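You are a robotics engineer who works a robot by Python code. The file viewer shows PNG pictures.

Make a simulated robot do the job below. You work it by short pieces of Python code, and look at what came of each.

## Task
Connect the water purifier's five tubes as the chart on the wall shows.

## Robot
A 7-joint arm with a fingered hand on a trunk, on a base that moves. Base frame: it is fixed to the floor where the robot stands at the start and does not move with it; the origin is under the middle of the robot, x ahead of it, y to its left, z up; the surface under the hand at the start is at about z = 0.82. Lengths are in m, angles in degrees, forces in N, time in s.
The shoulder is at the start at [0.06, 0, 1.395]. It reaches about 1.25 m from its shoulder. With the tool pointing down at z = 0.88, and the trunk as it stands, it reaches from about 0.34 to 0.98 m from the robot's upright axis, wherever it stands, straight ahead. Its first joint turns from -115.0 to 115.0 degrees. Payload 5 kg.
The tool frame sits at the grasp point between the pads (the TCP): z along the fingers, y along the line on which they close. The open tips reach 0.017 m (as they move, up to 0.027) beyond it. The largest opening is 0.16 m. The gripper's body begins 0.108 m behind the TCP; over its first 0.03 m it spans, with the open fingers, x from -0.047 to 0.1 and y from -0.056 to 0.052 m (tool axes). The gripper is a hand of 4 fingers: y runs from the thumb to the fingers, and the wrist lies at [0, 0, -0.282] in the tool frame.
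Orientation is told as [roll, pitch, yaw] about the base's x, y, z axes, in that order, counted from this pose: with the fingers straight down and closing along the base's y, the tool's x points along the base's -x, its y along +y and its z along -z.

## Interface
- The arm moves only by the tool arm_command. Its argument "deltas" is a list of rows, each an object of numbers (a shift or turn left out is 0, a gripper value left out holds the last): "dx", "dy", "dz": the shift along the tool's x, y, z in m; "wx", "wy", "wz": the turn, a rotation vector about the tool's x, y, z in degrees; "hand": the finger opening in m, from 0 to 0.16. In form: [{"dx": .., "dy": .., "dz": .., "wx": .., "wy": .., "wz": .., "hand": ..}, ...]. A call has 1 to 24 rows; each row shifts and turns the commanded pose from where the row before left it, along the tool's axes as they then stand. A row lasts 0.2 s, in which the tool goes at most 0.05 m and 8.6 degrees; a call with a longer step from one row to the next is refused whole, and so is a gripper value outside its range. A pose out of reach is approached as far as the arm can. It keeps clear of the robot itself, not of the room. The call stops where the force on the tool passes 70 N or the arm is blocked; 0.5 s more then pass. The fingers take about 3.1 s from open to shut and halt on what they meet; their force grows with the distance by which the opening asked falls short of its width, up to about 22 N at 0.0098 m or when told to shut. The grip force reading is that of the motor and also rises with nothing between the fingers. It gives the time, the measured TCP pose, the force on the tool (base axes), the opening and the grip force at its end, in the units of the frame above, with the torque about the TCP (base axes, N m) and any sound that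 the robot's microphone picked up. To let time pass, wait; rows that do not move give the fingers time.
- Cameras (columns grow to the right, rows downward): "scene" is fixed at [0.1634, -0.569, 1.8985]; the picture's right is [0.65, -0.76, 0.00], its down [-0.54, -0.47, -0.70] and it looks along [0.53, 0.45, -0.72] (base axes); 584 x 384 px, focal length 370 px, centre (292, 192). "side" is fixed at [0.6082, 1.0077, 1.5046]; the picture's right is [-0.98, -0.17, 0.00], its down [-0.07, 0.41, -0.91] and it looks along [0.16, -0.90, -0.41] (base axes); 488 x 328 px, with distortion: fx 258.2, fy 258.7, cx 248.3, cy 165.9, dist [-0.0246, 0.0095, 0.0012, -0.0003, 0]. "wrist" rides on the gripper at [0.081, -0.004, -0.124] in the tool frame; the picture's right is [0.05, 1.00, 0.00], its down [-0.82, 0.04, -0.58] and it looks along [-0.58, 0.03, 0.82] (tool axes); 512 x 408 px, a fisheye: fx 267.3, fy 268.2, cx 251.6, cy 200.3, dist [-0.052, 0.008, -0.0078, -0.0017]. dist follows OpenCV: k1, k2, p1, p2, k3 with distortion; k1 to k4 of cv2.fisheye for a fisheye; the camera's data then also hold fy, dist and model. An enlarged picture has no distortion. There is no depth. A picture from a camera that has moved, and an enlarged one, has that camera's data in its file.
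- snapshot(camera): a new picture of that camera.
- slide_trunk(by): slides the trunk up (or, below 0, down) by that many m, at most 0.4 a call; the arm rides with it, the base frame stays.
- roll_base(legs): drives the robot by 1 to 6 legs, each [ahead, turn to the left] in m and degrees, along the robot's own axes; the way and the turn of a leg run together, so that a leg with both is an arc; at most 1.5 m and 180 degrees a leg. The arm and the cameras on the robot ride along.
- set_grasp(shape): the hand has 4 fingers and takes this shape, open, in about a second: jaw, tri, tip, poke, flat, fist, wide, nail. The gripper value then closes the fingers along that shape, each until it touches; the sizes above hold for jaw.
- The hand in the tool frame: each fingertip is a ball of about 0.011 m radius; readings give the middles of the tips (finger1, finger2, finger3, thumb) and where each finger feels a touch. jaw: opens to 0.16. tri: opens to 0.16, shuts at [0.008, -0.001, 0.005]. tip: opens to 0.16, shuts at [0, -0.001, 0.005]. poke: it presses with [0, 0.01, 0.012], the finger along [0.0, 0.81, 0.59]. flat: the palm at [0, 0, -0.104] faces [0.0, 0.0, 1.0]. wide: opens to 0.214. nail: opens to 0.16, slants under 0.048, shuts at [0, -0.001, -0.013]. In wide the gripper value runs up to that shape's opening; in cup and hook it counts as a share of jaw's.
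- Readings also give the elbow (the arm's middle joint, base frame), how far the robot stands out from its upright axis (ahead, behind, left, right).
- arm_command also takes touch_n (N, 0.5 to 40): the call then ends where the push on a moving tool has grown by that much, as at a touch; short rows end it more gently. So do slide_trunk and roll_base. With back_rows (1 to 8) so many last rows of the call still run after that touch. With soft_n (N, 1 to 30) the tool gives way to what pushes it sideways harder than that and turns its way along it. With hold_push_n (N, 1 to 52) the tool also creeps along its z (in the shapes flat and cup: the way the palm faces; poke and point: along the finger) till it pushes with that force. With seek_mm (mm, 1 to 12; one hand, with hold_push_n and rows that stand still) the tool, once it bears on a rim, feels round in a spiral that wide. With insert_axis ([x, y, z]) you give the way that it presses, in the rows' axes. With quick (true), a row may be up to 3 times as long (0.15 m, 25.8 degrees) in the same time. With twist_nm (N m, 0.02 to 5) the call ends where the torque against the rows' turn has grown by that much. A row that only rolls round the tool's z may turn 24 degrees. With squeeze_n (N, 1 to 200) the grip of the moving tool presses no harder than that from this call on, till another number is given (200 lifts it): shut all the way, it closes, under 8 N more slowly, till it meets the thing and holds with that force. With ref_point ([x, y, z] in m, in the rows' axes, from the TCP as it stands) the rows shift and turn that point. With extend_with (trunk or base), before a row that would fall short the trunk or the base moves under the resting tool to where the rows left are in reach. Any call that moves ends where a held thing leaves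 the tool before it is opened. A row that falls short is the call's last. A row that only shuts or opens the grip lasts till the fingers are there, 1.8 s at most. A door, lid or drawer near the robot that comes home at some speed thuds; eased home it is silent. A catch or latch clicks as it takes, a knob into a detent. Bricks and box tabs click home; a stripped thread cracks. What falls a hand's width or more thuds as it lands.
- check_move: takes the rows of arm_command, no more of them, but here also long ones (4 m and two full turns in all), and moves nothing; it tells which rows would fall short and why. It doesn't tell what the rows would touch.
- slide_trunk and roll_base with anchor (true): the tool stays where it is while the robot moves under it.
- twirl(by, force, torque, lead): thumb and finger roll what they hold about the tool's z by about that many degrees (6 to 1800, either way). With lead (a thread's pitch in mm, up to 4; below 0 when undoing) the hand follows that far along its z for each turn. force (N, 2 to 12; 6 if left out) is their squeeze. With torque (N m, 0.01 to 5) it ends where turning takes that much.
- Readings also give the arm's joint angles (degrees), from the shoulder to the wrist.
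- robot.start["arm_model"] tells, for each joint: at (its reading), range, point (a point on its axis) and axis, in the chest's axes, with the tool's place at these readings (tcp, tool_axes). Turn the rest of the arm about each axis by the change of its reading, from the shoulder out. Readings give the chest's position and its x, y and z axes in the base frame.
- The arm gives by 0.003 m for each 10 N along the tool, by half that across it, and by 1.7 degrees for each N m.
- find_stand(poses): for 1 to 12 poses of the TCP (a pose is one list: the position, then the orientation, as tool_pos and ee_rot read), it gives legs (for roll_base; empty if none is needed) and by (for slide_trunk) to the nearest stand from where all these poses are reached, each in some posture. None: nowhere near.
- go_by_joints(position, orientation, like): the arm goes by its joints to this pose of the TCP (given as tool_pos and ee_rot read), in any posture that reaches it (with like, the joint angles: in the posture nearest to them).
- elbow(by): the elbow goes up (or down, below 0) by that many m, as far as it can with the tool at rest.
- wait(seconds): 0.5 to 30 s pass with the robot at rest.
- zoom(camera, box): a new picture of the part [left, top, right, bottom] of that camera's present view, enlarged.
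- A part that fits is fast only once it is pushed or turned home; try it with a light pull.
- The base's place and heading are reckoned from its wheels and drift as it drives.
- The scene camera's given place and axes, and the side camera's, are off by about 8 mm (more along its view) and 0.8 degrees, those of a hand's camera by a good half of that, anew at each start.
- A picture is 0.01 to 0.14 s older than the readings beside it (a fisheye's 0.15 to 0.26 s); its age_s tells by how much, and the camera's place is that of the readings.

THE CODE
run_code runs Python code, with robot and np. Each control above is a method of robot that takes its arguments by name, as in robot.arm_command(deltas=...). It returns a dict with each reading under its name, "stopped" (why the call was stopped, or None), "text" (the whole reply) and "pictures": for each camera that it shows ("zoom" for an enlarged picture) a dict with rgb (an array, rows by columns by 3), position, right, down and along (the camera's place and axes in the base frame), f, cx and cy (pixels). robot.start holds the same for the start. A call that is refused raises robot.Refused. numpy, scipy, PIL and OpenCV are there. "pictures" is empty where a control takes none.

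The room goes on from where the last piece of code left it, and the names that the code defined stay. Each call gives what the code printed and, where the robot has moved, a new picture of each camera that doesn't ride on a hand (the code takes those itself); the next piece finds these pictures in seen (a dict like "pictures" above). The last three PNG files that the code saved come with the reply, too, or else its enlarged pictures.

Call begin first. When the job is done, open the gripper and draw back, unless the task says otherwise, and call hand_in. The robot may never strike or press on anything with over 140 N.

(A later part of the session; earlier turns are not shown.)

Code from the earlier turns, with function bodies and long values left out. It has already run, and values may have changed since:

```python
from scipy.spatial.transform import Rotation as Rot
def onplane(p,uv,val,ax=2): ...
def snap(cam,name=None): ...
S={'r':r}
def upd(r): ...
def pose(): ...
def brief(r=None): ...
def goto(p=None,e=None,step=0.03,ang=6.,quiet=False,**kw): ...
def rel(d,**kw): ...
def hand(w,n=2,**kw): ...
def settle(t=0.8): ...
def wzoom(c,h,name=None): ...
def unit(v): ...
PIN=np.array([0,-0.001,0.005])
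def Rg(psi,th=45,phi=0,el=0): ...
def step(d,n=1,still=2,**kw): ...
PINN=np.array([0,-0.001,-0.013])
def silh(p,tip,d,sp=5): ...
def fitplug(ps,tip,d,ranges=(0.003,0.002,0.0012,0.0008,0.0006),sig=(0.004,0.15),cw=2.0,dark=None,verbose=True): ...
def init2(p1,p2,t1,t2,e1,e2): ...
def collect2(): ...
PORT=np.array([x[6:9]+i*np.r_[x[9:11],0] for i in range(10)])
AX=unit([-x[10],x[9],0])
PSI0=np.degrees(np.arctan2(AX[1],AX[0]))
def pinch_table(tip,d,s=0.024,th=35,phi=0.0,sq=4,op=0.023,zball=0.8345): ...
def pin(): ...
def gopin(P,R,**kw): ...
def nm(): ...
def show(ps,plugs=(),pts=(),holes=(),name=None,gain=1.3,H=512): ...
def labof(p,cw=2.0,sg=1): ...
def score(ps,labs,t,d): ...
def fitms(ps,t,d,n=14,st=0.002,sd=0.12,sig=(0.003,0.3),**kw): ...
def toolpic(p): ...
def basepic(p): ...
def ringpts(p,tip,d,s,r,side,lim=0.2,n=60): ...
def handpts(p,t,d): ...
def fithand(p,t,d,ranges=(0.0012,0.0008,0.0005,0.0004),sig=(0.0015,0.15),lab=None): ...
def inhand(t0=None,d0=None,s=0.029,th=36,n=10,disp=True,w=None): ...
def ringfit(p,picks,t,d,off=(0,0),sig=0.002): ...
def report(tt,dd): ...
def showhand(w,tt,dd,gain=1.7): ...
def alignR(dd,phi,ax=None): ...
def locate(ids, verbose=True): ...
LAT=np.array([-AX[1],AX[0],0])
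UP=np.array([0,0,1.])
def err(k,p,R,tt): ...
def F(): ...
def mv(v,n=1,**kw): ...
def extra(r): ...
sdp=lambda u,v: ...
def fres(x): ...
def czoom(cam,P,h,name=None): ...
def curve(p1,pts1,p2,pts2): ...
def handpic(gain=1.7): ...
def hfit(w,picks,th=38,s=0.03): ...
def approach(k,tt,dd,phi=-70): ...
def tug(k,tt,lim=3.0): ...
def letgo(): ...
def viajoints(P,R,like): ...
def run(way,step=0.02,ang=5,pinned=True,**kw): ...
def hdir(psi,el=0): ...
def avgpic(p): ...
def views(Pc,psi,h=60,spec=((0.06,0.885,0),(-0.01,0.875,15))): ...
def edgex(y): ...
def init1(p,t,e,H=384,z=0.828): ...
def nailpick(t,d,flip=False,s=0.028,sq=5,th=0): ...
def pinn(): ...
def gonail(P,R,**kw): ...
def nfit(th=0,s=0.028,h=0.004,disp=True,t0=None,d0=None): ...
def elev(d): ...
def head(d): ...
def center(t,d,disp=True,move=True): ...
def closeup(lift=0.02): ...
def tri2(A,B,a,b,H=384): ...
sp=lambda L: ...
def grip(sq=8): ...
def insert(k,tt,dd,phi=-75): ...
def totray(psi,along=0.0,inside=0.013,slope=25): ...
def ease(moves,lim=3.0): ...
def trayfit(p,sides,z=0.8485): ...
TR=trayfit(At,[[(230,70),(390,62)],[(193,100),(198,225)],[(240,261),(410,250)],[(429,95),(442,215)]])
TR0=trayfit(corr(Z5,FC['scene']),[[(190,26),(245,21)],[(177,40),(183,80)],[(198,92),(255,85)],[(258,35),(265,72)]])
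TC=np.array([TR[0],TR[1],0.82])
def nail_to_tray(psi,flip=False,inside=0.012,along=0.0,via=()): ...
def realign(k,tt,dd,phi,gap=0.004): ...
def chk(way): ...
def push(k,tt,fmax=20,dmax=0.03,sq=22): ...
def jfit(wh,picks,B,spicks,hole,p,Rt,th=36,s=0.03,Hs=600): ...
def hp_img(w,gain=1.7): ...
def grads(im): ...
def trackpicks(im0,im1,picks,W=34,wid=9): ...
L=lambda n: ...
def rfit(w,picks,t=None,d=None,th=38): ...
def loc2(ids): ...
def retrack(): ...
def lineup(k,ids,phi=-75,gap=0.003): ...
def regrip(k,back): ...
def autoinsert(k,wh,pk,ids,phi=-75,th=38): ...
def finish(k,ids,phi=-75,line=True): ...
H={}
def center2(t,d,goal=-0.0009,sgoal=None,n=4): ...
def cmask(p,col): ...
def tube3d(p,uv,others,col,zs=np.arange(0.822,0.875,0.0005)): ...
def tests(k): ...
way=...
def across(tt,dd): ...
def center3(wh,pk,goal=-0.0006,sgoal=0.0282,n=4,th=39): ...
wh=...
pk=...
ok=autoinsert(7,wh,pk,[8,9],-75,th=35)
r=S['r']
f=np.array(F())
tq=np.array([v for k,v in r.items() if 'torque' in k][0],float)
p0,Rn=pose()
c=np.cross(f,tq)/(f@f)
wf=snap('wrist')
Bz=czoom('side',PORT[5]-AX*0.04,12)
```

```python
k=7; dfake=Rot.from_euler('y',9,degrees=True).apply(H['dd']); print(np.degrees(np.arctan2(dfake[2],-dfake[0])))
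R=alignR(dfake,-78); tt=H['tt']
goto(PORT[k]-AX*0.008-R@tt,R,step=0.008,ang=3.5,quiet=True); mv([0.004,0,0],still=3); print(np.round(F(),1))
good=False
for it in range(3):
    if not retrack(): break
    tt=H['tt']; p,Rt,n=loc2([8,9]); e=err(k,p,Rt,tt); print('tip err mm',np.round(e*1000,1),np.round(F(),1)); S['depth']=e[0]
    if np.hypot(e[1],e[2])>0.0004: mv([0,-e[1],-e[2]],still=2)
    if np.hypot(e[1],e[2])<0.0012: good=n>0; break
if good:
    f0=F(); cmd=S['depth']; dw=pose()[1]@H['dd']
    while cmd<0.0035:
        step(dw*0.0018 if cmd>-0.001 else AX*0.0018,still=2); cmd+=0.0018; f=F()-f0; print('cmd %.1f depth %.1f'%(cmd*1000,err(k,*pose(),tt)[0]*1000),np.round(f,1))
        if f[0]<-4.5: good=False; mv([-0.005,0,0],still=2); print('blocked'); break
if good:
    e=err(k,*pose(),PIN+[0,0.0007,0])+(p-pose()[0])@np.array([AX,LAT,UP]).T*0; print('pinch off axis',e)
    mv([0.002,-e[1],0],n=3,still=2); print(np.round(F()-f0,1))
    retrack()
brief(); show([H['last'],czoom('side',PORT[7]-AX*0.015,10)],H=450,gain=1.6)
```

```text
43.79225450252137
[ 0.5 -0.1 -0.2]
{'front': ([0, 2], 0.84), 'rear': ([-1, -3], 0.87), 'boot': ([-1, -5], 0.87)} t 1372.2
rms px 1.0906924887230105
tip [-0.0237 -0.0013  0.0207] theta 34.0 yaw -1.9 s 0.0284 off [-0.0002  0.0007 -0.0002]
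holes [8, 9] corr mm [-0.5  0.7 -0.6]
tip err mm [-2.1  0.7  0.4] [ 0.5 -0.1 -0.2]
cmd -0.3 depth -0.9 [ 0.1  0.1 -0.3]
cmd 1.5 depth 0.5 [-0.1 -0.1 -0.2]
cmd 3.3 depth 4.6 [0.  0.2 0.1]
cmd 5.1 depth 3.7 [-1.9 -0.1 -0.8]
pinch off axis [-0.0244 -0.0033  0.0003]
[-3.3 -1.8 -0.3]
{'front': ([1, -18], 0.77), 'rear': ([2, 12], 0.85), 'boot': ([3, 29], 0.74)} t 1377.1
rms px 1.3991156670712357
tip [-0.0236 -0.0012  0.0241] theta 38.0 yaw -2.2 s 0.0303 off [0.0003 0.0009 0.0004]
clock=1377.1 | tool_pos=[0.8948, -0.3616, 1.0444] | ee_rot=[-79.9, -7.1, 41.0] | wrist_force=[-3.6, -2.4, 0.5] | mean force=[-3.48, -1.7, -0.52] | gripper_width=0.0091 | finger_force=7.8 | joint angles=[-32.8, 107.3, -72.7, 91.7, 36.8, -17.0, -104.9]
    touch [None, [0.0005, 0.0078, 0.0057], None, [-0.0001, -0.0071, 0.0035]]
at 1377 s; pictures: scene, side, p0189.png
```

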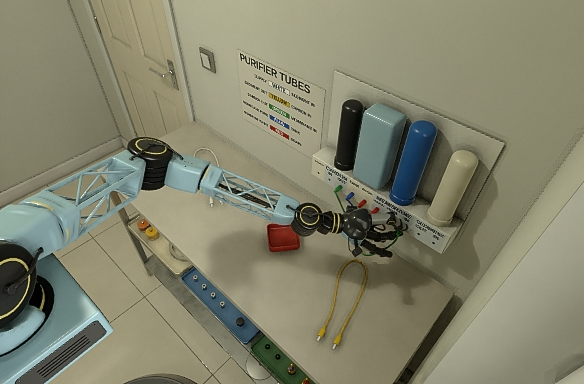

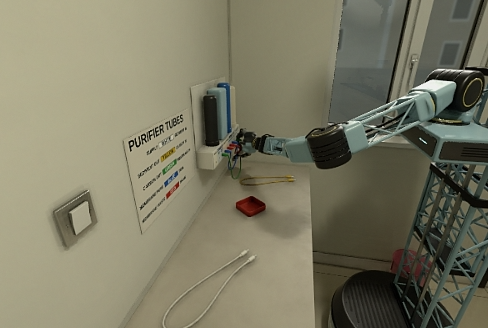

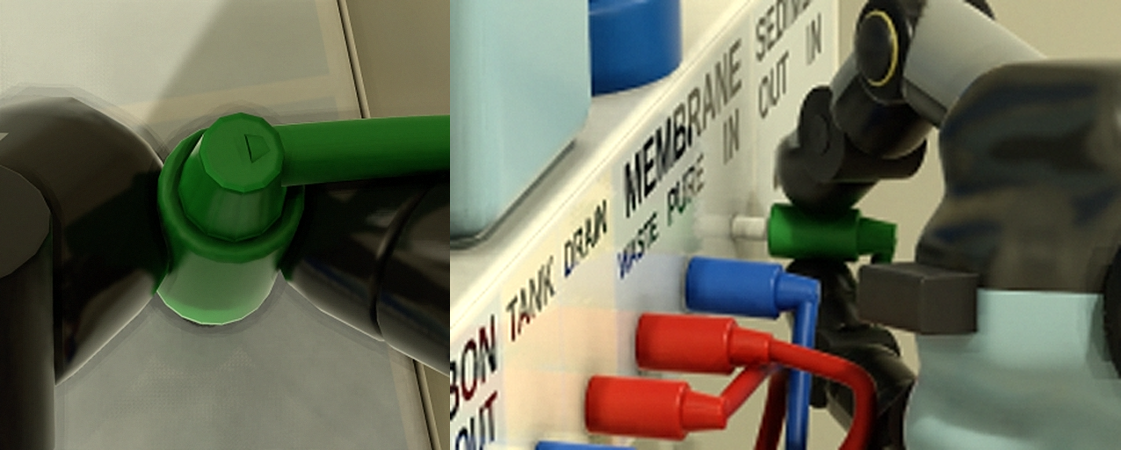

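```python
mv([0.002,0,0],still=2); print(np.round(F(),1)); mv([0.002,0,0],still=2); print(np.round(F(),1))
hand(0.024,1); settle(0.5); print('open',np.round(F(),1))
B1=czoom('side',PORT[7]-AX*0.015,10); w1=toolpic(wzoom([254,184],42))
p,Rt,n=loc2([8,9]); corrp=p-pose()[0]
show([w1,B1],H=450,gain=1.6)
for dep in (0.007,0.009): show([B1],[(PORT[7]+AX*dep,AX)],H=450)
```

```text
[-6.6 -1.2 -1.2]
[-6.2 -1.2 -0.8]
open [-0.1  0.2  0.1]
holes [8, 9] corr mm [ 0.5  1.6 -1.5]
at 1382 s; pictures: scene, side, p0190.png, p0191.png, p0192.png
```

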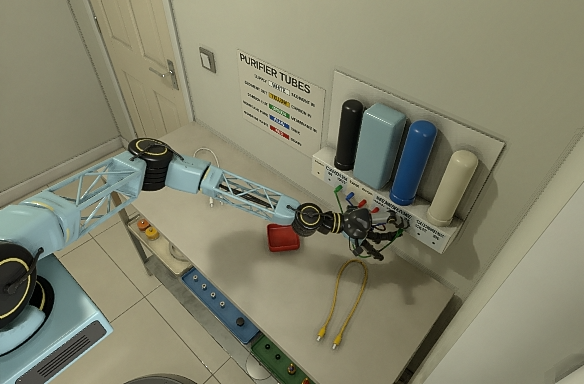

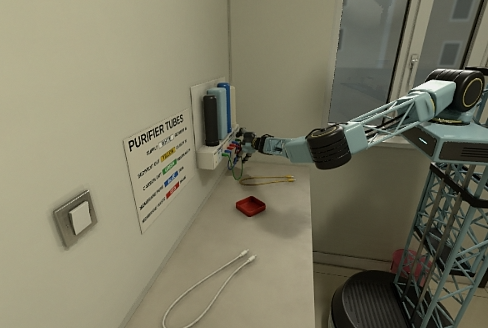

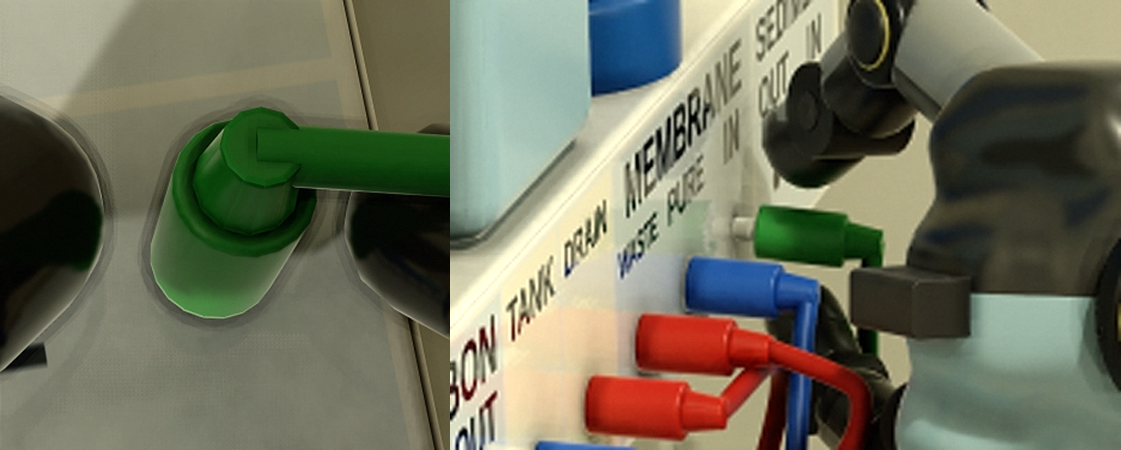

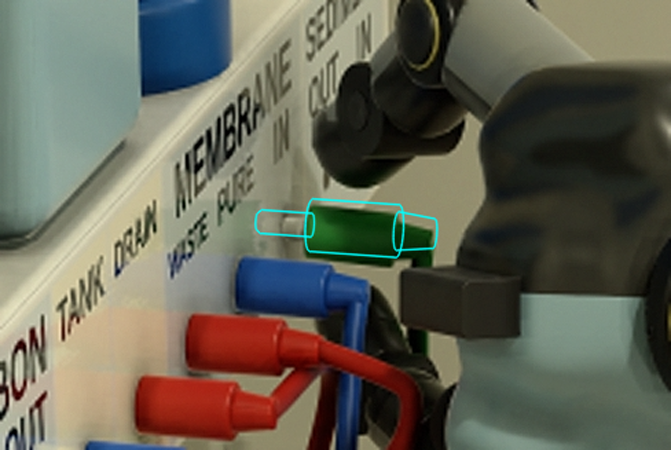

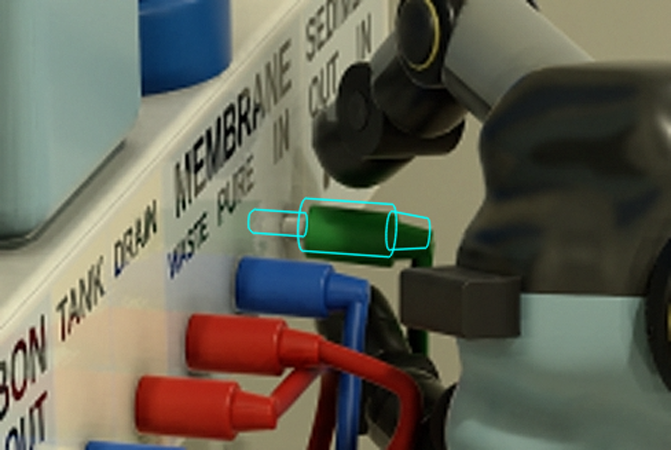

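```python
R=Rg(PSI0,50,-78)
gopin(PORT[7]-AX*0.028+[0,0,-0.001],R,step=0.004,ang=2,touch_n=4,quiet=True); mv([0.0025,0,0],still=3)
p,Rt,n=loc2([8,9]); print('pinch',err(7,p,Rt,PIN)*1000,np.round(F(),1))
wh=handpic(2.2); showhand(wh,Rt.T@(PORT[7]+AX*0.0075-p),Rt.T@AX)
```

```text
holes [8, 9] corr mm [ 0.1 -0.6 -1.2]
pinch [-22.4409   1.8733  -1.9948] [0.2 0.  0.1]
at 1384 s; pictures: scene, side, p0193.png, p0194.png
```

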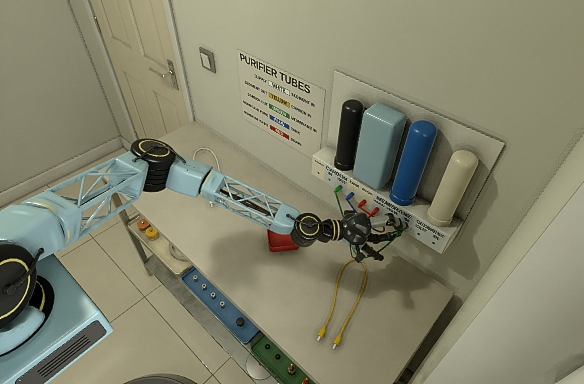

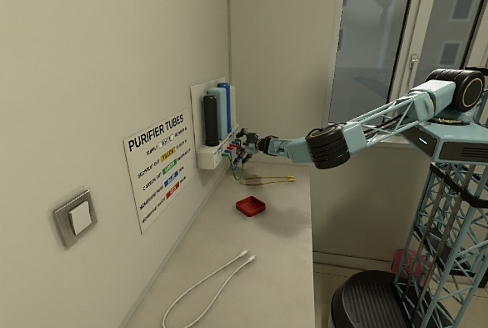

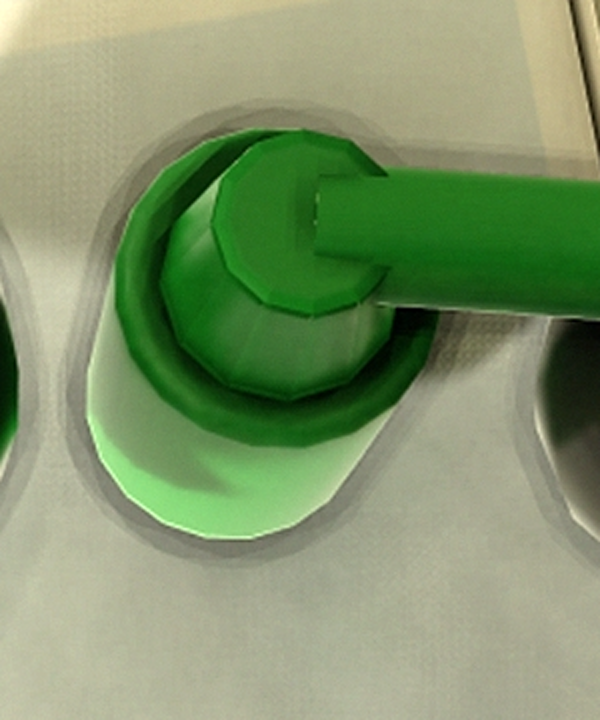

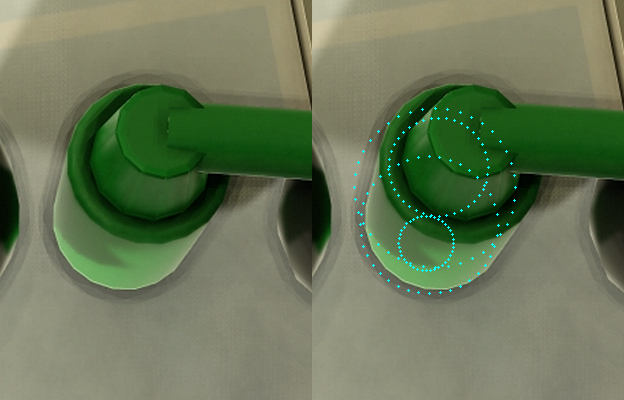

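```python
mv([-0.005,-0.0033,0.0003],still=1); mv([0.002,0,0],still=3)
p,Rt,n=loc2([8,9]); e=err(7,p,Rt,PIN); print('pinch',e*1000)
if abs(e[1]+0.0016)>0.0007: mv([0,-0.0016-e[1],0],still=3); p,Rt,n=loc2([8,9]); e=err(7,p,Rt,PIN); print('pinch',e*1000)
hand(0.0,2,squeeze_n=4); r=hand(0.0,1,squeeze_n=22); print(r['gripper_width'],np.round(F(),1))
mv([0,-e[1]*0.8,-(e[2]-0.0005)*0.7],still=2); print(np.round(F(),1))
tt=PIN+Rt.T@AX*(0.0075-e[0]); S['depth']=0.0075
ok=push(7,tt)
if ok: tug(7,tt); hand(0.03,2); settle(0.5)
brief(); show([toolpic(wzoom([254,184],42)),czoom('side',PORT[7]-AX*0.015,10),czoom('scene',PORT[7]-AX*0.05,45)],H=384,gain=1.6)
```

```text
holes [8, 9] corr mm [-0.1  0.1  0.3]
pinch [-24.5867  -1.5813  -1.2088]
0.0106 [0.8 0.2 1.1]
[ 1.5 -1.1 -0.8]
cmd 9.5 depth 8.4 [-4.2  0.1  0.2] 
cmd 11.5 depth 8.9 [-5.6 -0.2 -0.5] 
cmd 13.5 depth 9.5 [-8.   0.5  0.4] 
cmd 14.5 depth 9.8 [-9.9  0.8  0.7] 
cmd 15.5 depth 10.0 [-10.5  -0.    0.3] 
cmd 16.5 depth 10.8 [-12.4   0.7   0.8] 
cmd 17.5 depth 11.3 [-14.3   1.3   0.6] 
cmd 18.5 depth 12.3 [-15.    1.6   0.6] 
cmd 19.5 depth 12.5 [-16.9   2.    1. ] 
cmd 20.5 depth 15.7 [-13.    1.2   1.1] ['heard: snap']
cmd 21.5 depth 15.7 [-13.7   1.4   0.6] 
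tug: depth before 15.7, under pull 14.0 [ 4.5 -0.   0.2] []
relaxed [ 0.8  0.2 -1.1]
clock=1404.8 | tool_pos=[0.8995, -0.3601, 1.0458] | ee_rot=[-81.8, -9.3, 47.2] | wrist_force=[-1.4, 0.5, -1.7] | mean force=[-0.11, 0.74, -0.62] | gripper_width=0.0304 | finger_force=0.0 | joint angles=[-31.5, 107.6, -71.5, 92.9, 35.0, -26.6, -101.7]
at 1405 s; pictures: scene, side, p0195.png
```

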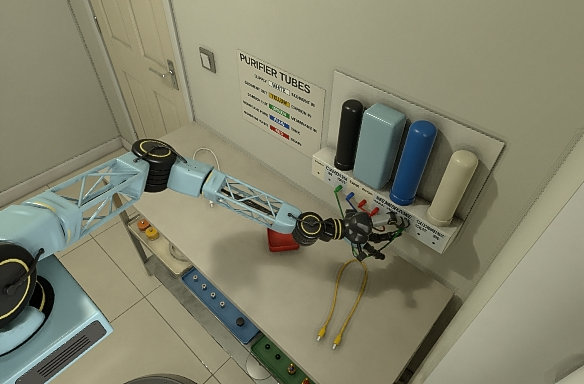

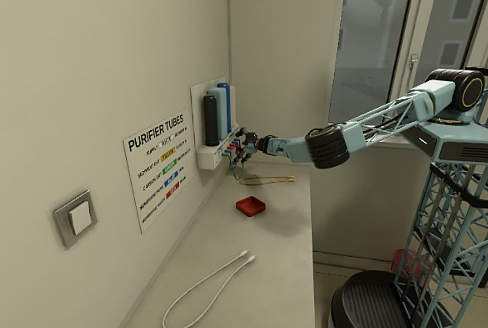

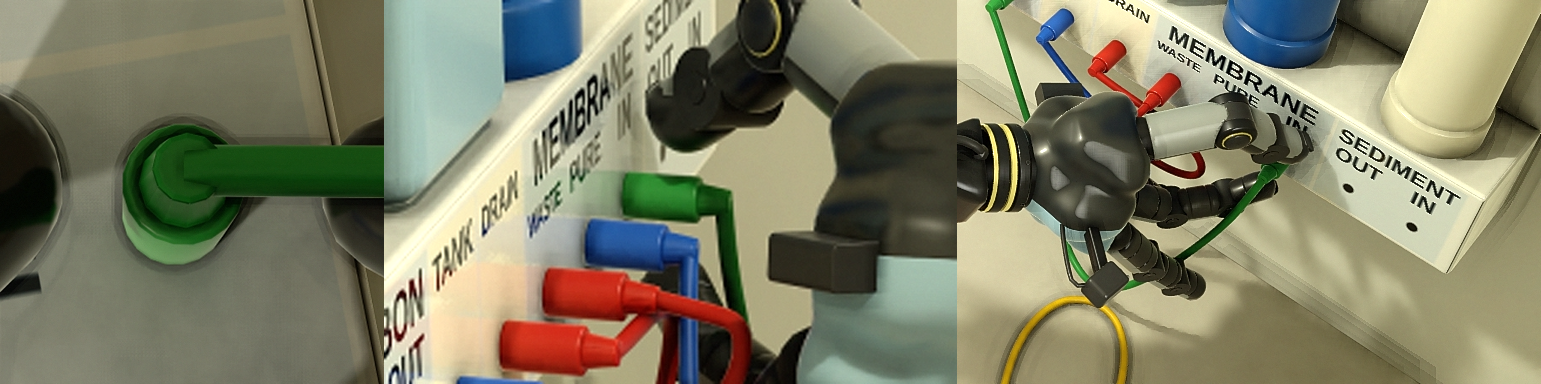

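```python
zt=pose()[1][:,2]; print(zt)
ease([-zt*0.035,-zt*0.04+[0,0,0.005],[-0.04,0.01,0.025]],lim=2.5)
```

```text
[ 0.7419 -0.6556 -0.1408]
[ 0.878 -0.34   1.05 ] [ 0.4 -0.3  0.2] None
[ 0.848 -0.314  1.062] [ 0.1 -0.3  0.1] None
[ 0.808 -0.303  1.084] [0.1 0.1 0.4] None
at 1413 s; pictures: scene, side, p0196.png
```

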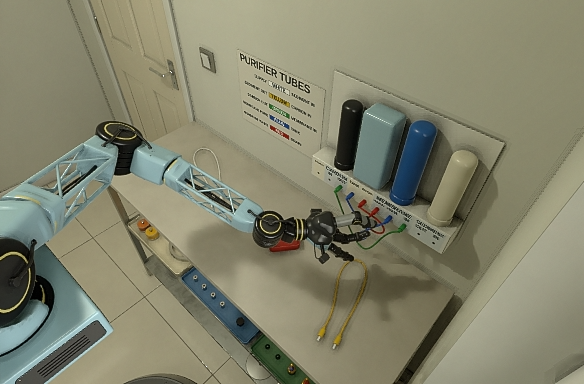

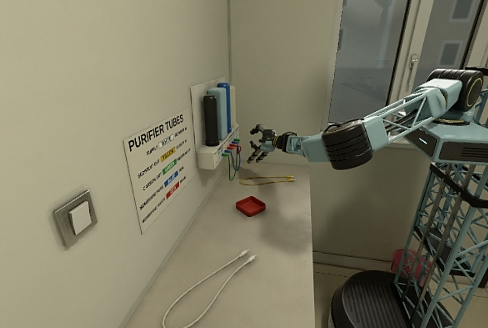

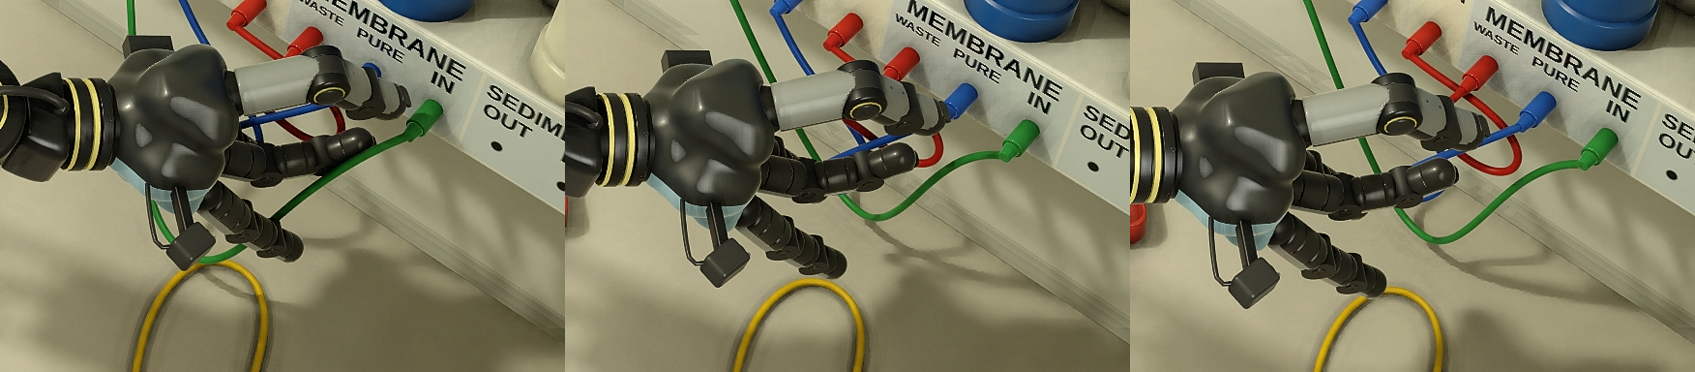

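```python
run([(np.array([0.72,-0.24,1.10]),Rg(-20,30,-50)),(np.array([0.60,-0.10,1.08]),Rg(-60,5,-10))],step=0.025); settle(0.5)
A=czoom('scene',[0.9,-0.24,1.0],55); show([A],[(PORT[i]+AX*0.015,AX) for i in range(2,8)],H=600)
A=czoom('scene',[0.68,-0.3,0.83],62); B=czoom('side',[0.68,-0.3,0.83],26); show([A,B],H=500)
```

```text
clock=1418.3 | tool_pos=[0.6023, -0.0995, 1.0831] | ee_rot=[-10.3, -4.8, -59.1] | wrist_force=[-0.7, -0.2, -0.2] | gripper_width=0.0298 | finger_force=0.1 | joint angles=[-37.6, 55.8, -55.9, 116.9, 52.4, 44.3, -79.9]
at 1419 s; pictures: scene, side, p0197.png, p0198.png
```

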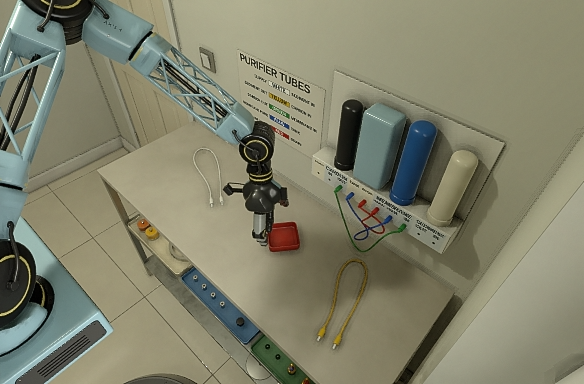

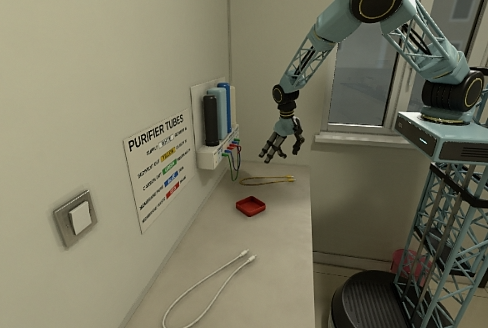

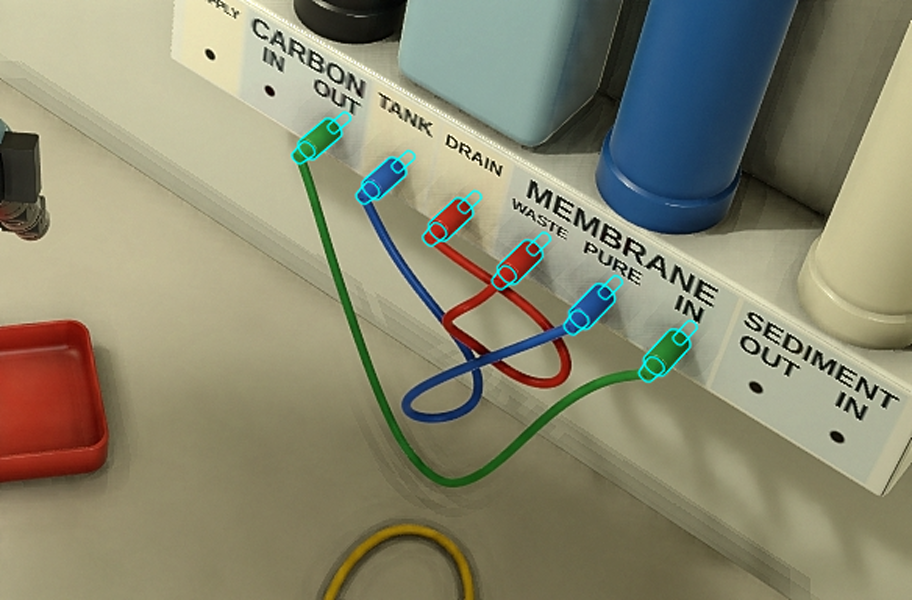

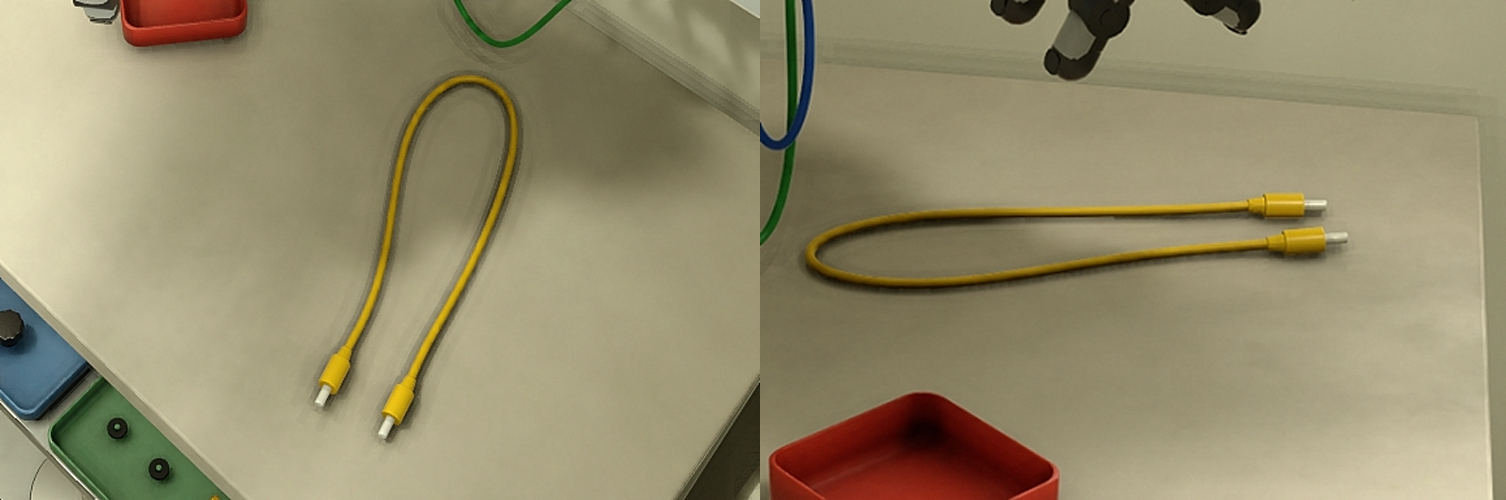

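```python
print(TR,TR0)
t0,r1=tri2(A,B,(319,405),(1348,238),H=500); e0,r2=tri2(A,B,(347,349),(1268,244),H=500); print(t0,e0,r1,r2,head(t0-e0))
t1,r1=tri2(A,B,(383,438),(1326,205),H=500); e1,r2=tri2(A,B,(412,379),(1249,206),H=500); print(t1,e1,r1,r2,head(t1-e1))
run([(np.array([0.60,-0.2,1.0]),Rg(-20,0,0)),(np.array([0.645,-0.327,0.91]),Rg(10,0,0))],step=0.025); settle(0.6)
w=avgpic(wzoom([0.63,-0.34,0.823],100)); show([w],[(t0,unit(t0-e0)),(t1,unit(t1-e1))],H=500); print(S['r']['elbow'])
At=czoom('scene',TC+[0,0,0.02],22); show([At],H=At['rgb'].shape[0]*2)
```

```text
[ 0.7581 -0.014  45.6463  0.0534] [ 0.7536 -0.0033 49.6451  0.0535]
[ 0.5535 -0.3394  0.8297] [ 0.6009 -0.3285  0.827 ] [0.0004, 0.0004] [0.0001, 0.0001] -167.02185897316022
[ 0.5664 -0.3879  0.8268] [ 0.6142 -0.3782  0.827 ] [0.0007, 0.0007] [0.0002, 0.0002] -168.53739633651165
clock=1422.8 | tool_pos=[0.6433, -0.3247, 0.9133] | ee_rot=[-0.2, 0.1, 10.3] | wrist_force=[0.3, 0.7, 0.2] | gripper_width=0.0293 | finger_force=0.1 | joint angles=[14.7, 62.2, -19.1, 97.9, 39.6, 26.7, -160.5]
[0.5003, -0.1304, 1.5928]
at 1423 s; pictures: scene, side, p0199.png, p0200.png
```

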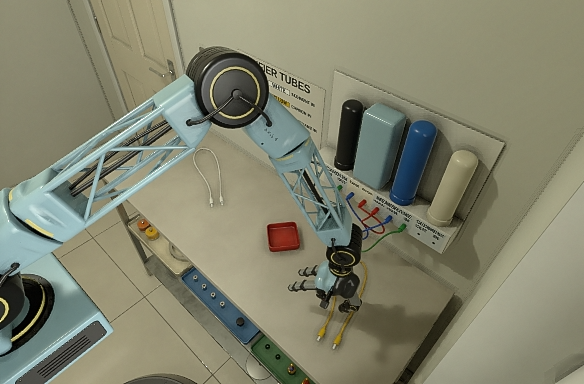

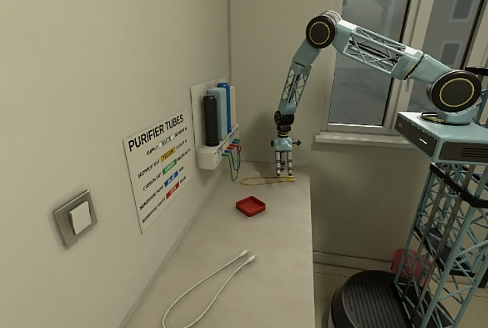

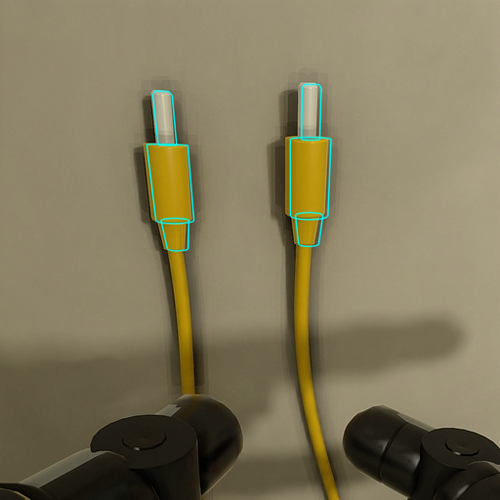

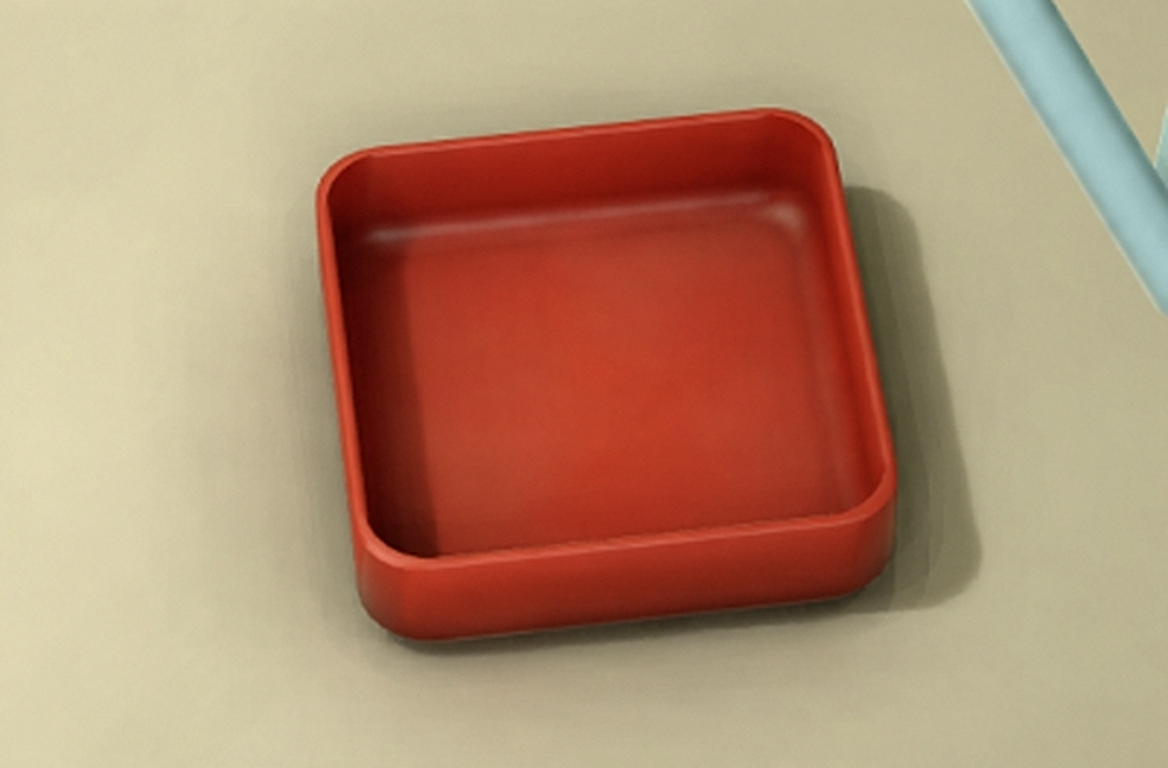

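```python
sides=[[(420,146),(560,131),(720,115)],[(325,240),(339,360),(356,490)],[(470,560),(640,543),(810,524)],[(842,210),(864,320),(884,430)]]
TR=trayfit(At,[[np.array(u)/2 for u in s] for s in sides]); TC=np.array([TR[0],TR[1],0.82]); print('moved',np.linalg.norm(TR[:2]-TR0[:2]),TR[2]-TR0[2])
k5=w['rgb'].shape[0]/500
TP=[onplane(w,np.array(u)*k5,0.8232) for u in [(302,255),(301,300),(303,350),(309,400),(319,450)]]; print(np.round(TP,4))
Pg=TP[3]*0.8+TP[4]*0.2; hd=head(TP[4]-TP[2]); print(Pg,hd,np.linalg.norm(Pg-e0))
def cage(Pg,hd,sq=4,op=0.02):
    R=Rg(hd,0,0); G=np.r_[Pg[:2],0.8335]
    if S['r']['shape']!='nail':
        run([(G+[0,0,0.06],R)],step=0.015); upd(robot.set_grasp(shape='nail'))
    hand(op,2); run([(G-R@PINN+[0,0,0.025],R)],step=0.015,pinned=False); settle(0.5); w_=avgpic(wzoom(Pg,60))
    goto(G-R@PINN+[0,0,0.007],R,step=0.006,quiet=True,touch_n=3)
    rel([0,0,-0.014],step=0.002,touch_n=3,quiet=True); step([0,0,-0.0005])
    hand(0.0,2,squeeze_n=sq); settle(0.5); brief(); show([w_,wzoom([252,185],70)],H=384)
cage(Pg,hd)
```

```text
tray [ 0.7658 -0.0117 49.1593  0.0539] 0.00029336074364686576
moved 0.014809247309712201 -0.4857489188658306
[[ 0.6066 -0.3295  0.8232]
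 [ 0.6241 -0.3257  0.8232]
 [ 0.6455 -0.3196  0.8232]
 [ 0.6692 -0.3108  0.8232]
 [ 0.6958 -0.2988  0.8232]]
[ 0.6745 -0.3084  0.8232] 22.426038406900766 0.07641416481560771
clock=1424.4 | tool_pos=[0.6751, -0.3057, 0.898] | ee_rot=[0.1, 0.0, 22.6] | wrist_force=[-0.8, -0.6, -0.1] | gripper_width=0.0293 | finger_force=0.1 | joint angles=[18.5, 63.5, -10.9, 93.7, 23.6, 25.1, -157.6]
clock=1430.2 | tool_pos=[0.6735, -0.3078, 0.8474] | ee_rot=[0.1, -0.1, 22.5] | wrist_force=[1.0, 0.1, -0.4] | gripper_width=0.0199 | finger_force=0.0 | joint angles=[22.4, 68.3, -5.8, 90.5, 14.8, 21.9, -150.9]
clock=1433.9 | stopped=stopped in row 8: the force on the tool changed by as much as was asked; the commanded pose now lies on the row's line, as far along as the tool got | tool_pos=[0.6742, -0.3088, 0.818] | ee_rot=[0.0, -0.1, 22.5] | wrist_force=[-0.7, -0.2, 1.2] | gripper_width=0.0205 | finger_force=0.0 | joint angles=[22.9, 71.2, -5.2, 88.5, 14.2, 20.8, -150.4]
    touch [None, [0.0001, 0.0199, -0.0019], None, [-0.0002, -0.0235, -0.0021]]
clock=1436.2 | tool_pos=[0.6749, -0.3098, 0.82] | ee_rot=[0.0, -0.2, 22.5] | wrist_force=[-0.8, -1.0, 3.7] | mean force=[0.08, 0.24, 3.12] | gripper_width=0.0001 | finger_force=4.1 | joint angles=[22.9, 71.1, -5.2, 88.6, 14.2, 20.8, -150.4]
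    touch [None, [0.0002, 0.0086, 0.0], None, [0.0011, -0.0108, -0.0007]]
at 1436 s; pictures: scene, side, p0201.png
```

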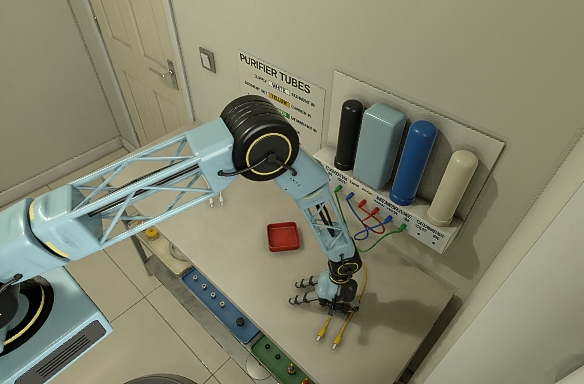

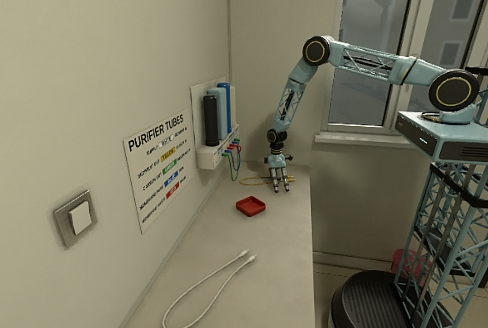

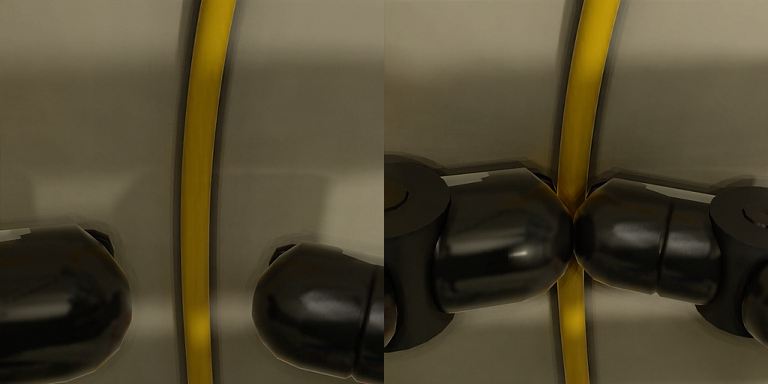

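```python
step([0,0,0.006],n=2); rel([0,0,0.06],step=0.01,quiet=True); settle(0.8); brief()
show([czoom('side',pinn()+[-0.03,0,-0.03],20),czoom('scene',pinn()+[-0.03,0,-0.03],45)],H=450)
```

```text
clock=1440.1 | tool_pos=[0.6767, -0.3079, 0.8848] | ee_rot=[-0.2, 0.3, 22.5] | wrist_force=[0.1, -0.3, -0.3] | mean force=[-0.27, -0.12, -0.1] | gripper_width=0.0001 | finger_force=3.7 | joint angles=[22.1, 64.6, -5.8, 92.5, 12.5, 23.6, -148.6]
at 1440 s; pictures: scene, side, p0202.png
```

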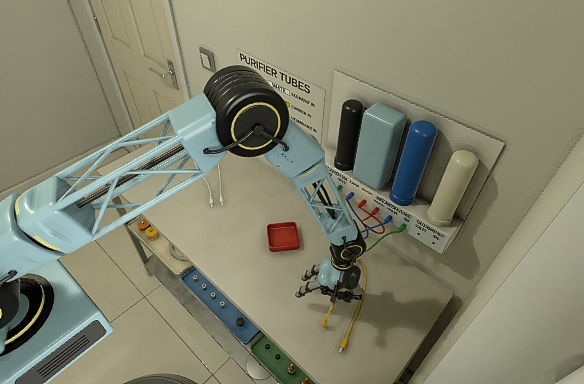

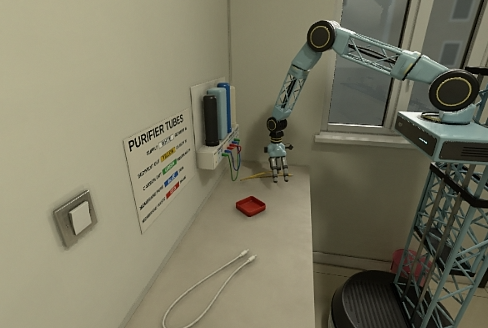

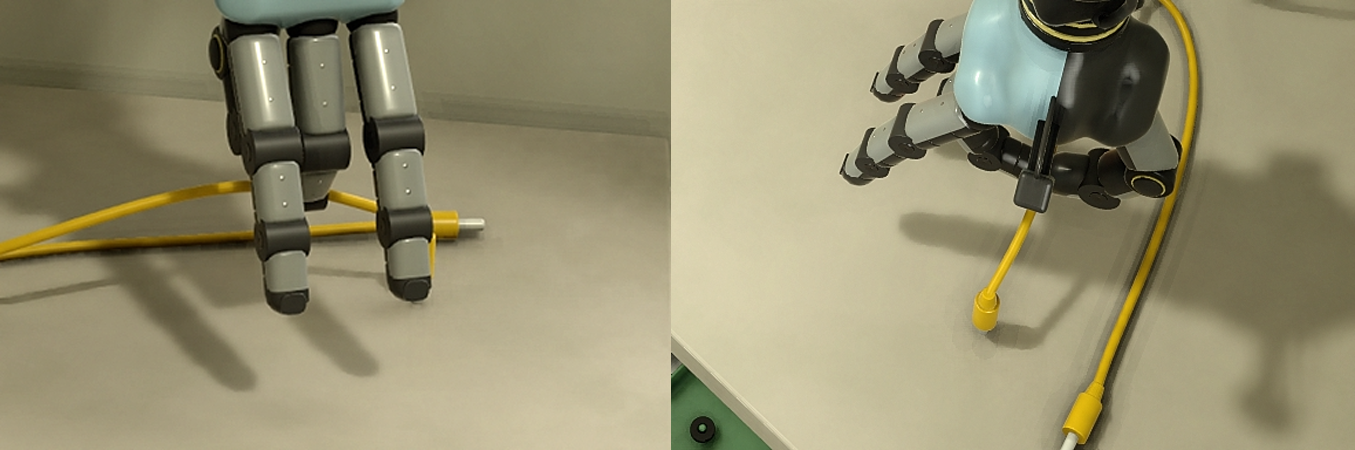

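```python
def gon(wp,step=0.015,ang=4): return run([(np.array(p,float)-R_@PINN,R_) for p,R_ in wp],step=step,ang=ang,pinned=False)
nin=hdir(TR[2]); Ef=TC-nin*(0.0535-0.017)+hdir(TR[2]+90)*0.004; Tt=Ef+hdir(28)*0.036; print(Ef,Tt)
R2=Rg(-112,0,0); Pgr=Tt-hdir(68)*0.071
gon([([0.57,-0.25,0.915],Rg(-20,0,0)),([0.53,-0.14,0.925],Rg(-70,0,0)),([0.60,-0.10,0.93],Rg(-115,0,0)),(np.r_[Pgr[:2],0.93],R2)])
settle(1.5)
Bq=czoom('side',Tt+[0,-0.02,0.06],18); Aq=czoom('scene',[0.72,-0.15,0.85],55); wq=avgpic(wzoom(Tt+[0,0,0.06],80))
show([Bq,wq],pts=[np.r_[Tt[:2],0.823]],H=450); show([Aq],H=450)
```

```text
[ 0.7389 -0.0367  0.82  ] [ 0.7707 -0.0198  0.82  ]
clock=1451.5 | tool_pos=[0.7455, -0.0846, 0.9169] | ee_rot=[0.0, 0.0, -112.3] | wrist_force=[0.3, -0.2, -0.5] | gripper_width=0.0001 | finger_force=4.1 | joint angles=[-16.8, 67.8, -33.5, 94.0, 57.6, 37.3, -26.4]
at 1454 s; pictures: scene, side, p0203.png, p0204.png
```

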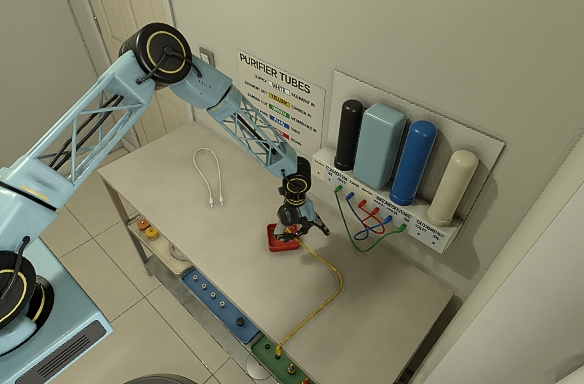

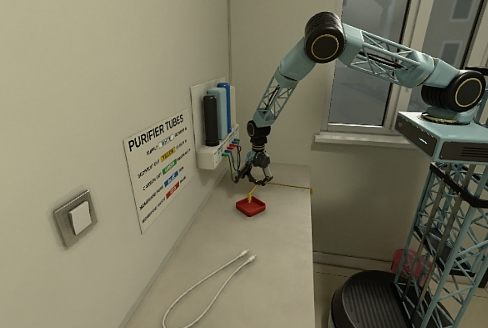

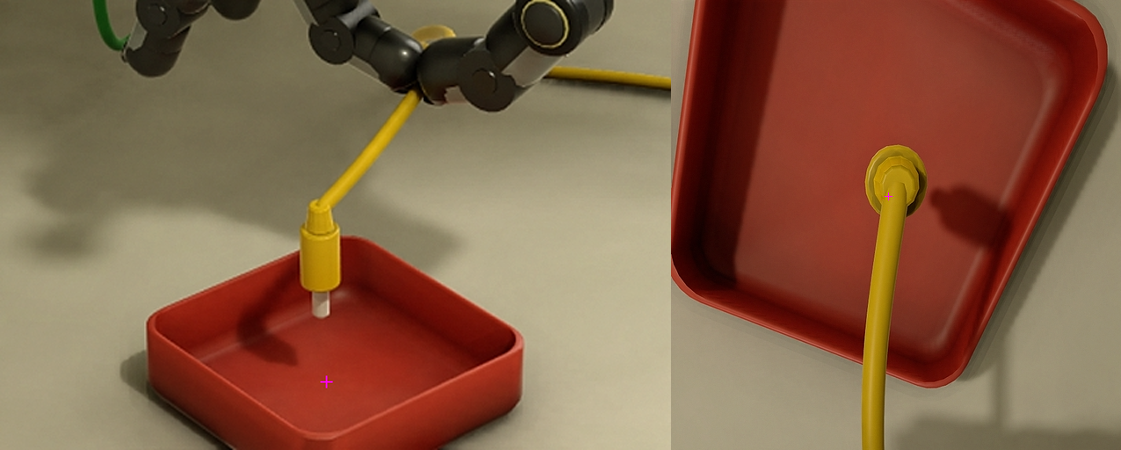

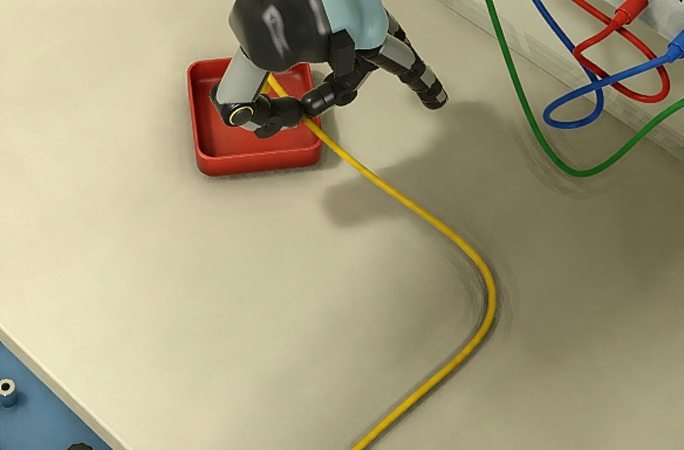

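```python
Pe=np.array([0.475,-0.32,0.81]); A2=czoom('scene',Pe,20); B2=czoom('side',Pe,14); show([A2,B2],H=450)
```

```text
at 1457 s; pictures: p0205.png
```

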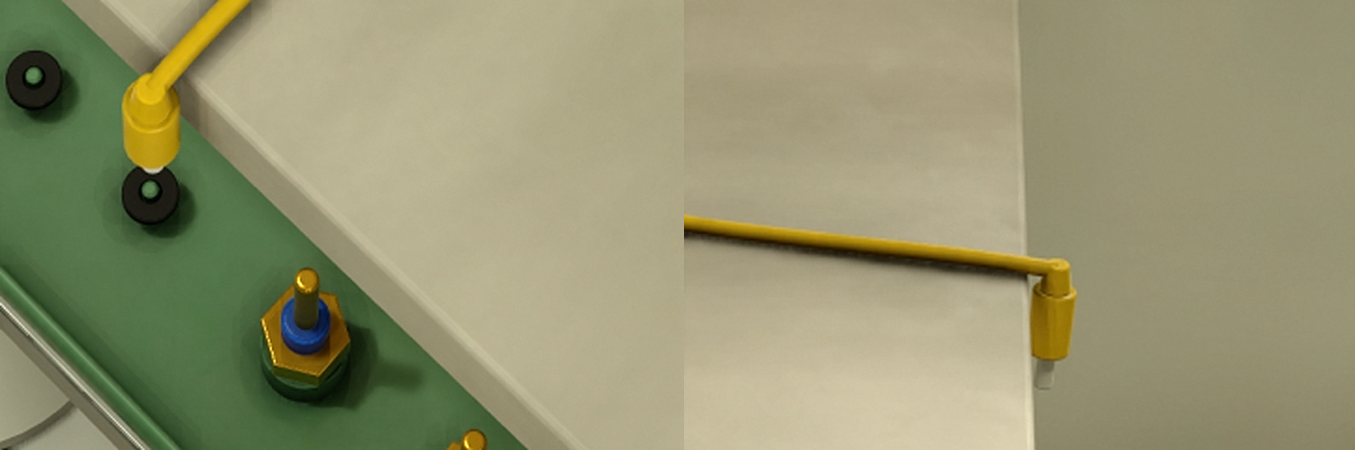

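```python
E,r1=tri2(Bq,wq,(320,207),(900,183),H=450); print(E,r1,E-pinn())
def lean(E,Tt,Ef,zfloor,R,press=0.004,amax=50):
    P0=pinn()+np.r_[(Tt-E)[:2],0]; gonail(P0,R,step=0.005,quiet=True)
    P0=P0-[0,0,E[2]-0.047-zfloor+press]; gonail(P0,R,step=0.005,quiet=True); settle(0.5)
    u=unit((Ef-Tt)*[1,1,0])
    for a in np.radians(np.array([0.28,0.56,0.8,1])*amax):
        r=gonail(P0+u*0.046*np.sin(a)+[0,0,0.046*(np.cos(a)-1)],R,step=0.006,quiet=True)
    settle(0.7); brief()
lean(E,Tt,Ef,0.8235,R2)
Bq=czoom('side',Tt+[0,-0.02,0.04],18); wq=avgpic(wzoom(Tt+[-0.02,-0.02,0.03],80)); show([Bq,wq],pts=[np.r_[Tt[:2],0.823],np.r_[Ef[:2],0.856]],H=450)
```

```text
[ 0.7732 -0.0147  0.9023] [0.0002, 0.0002] [ 0.0291  0.0697 -0.0277]
clock=1464.6 | tool_pos=[0.7122, -0.1056, 0.8648] | ee_rot=[0.3, -0.1, -111.6] | wrist_force=[-0.2, -0.8, -0.3] | mean force=[0.12, 0.15, 0.05] | gripper_width=0.0001 | finger_force=4.4 | joint angles=[-12.7, 69.9, -29.0, 96.6, 61.6, 30.9, -34.2]
at 1465 s; pictures: scene, side, p0206.png
```

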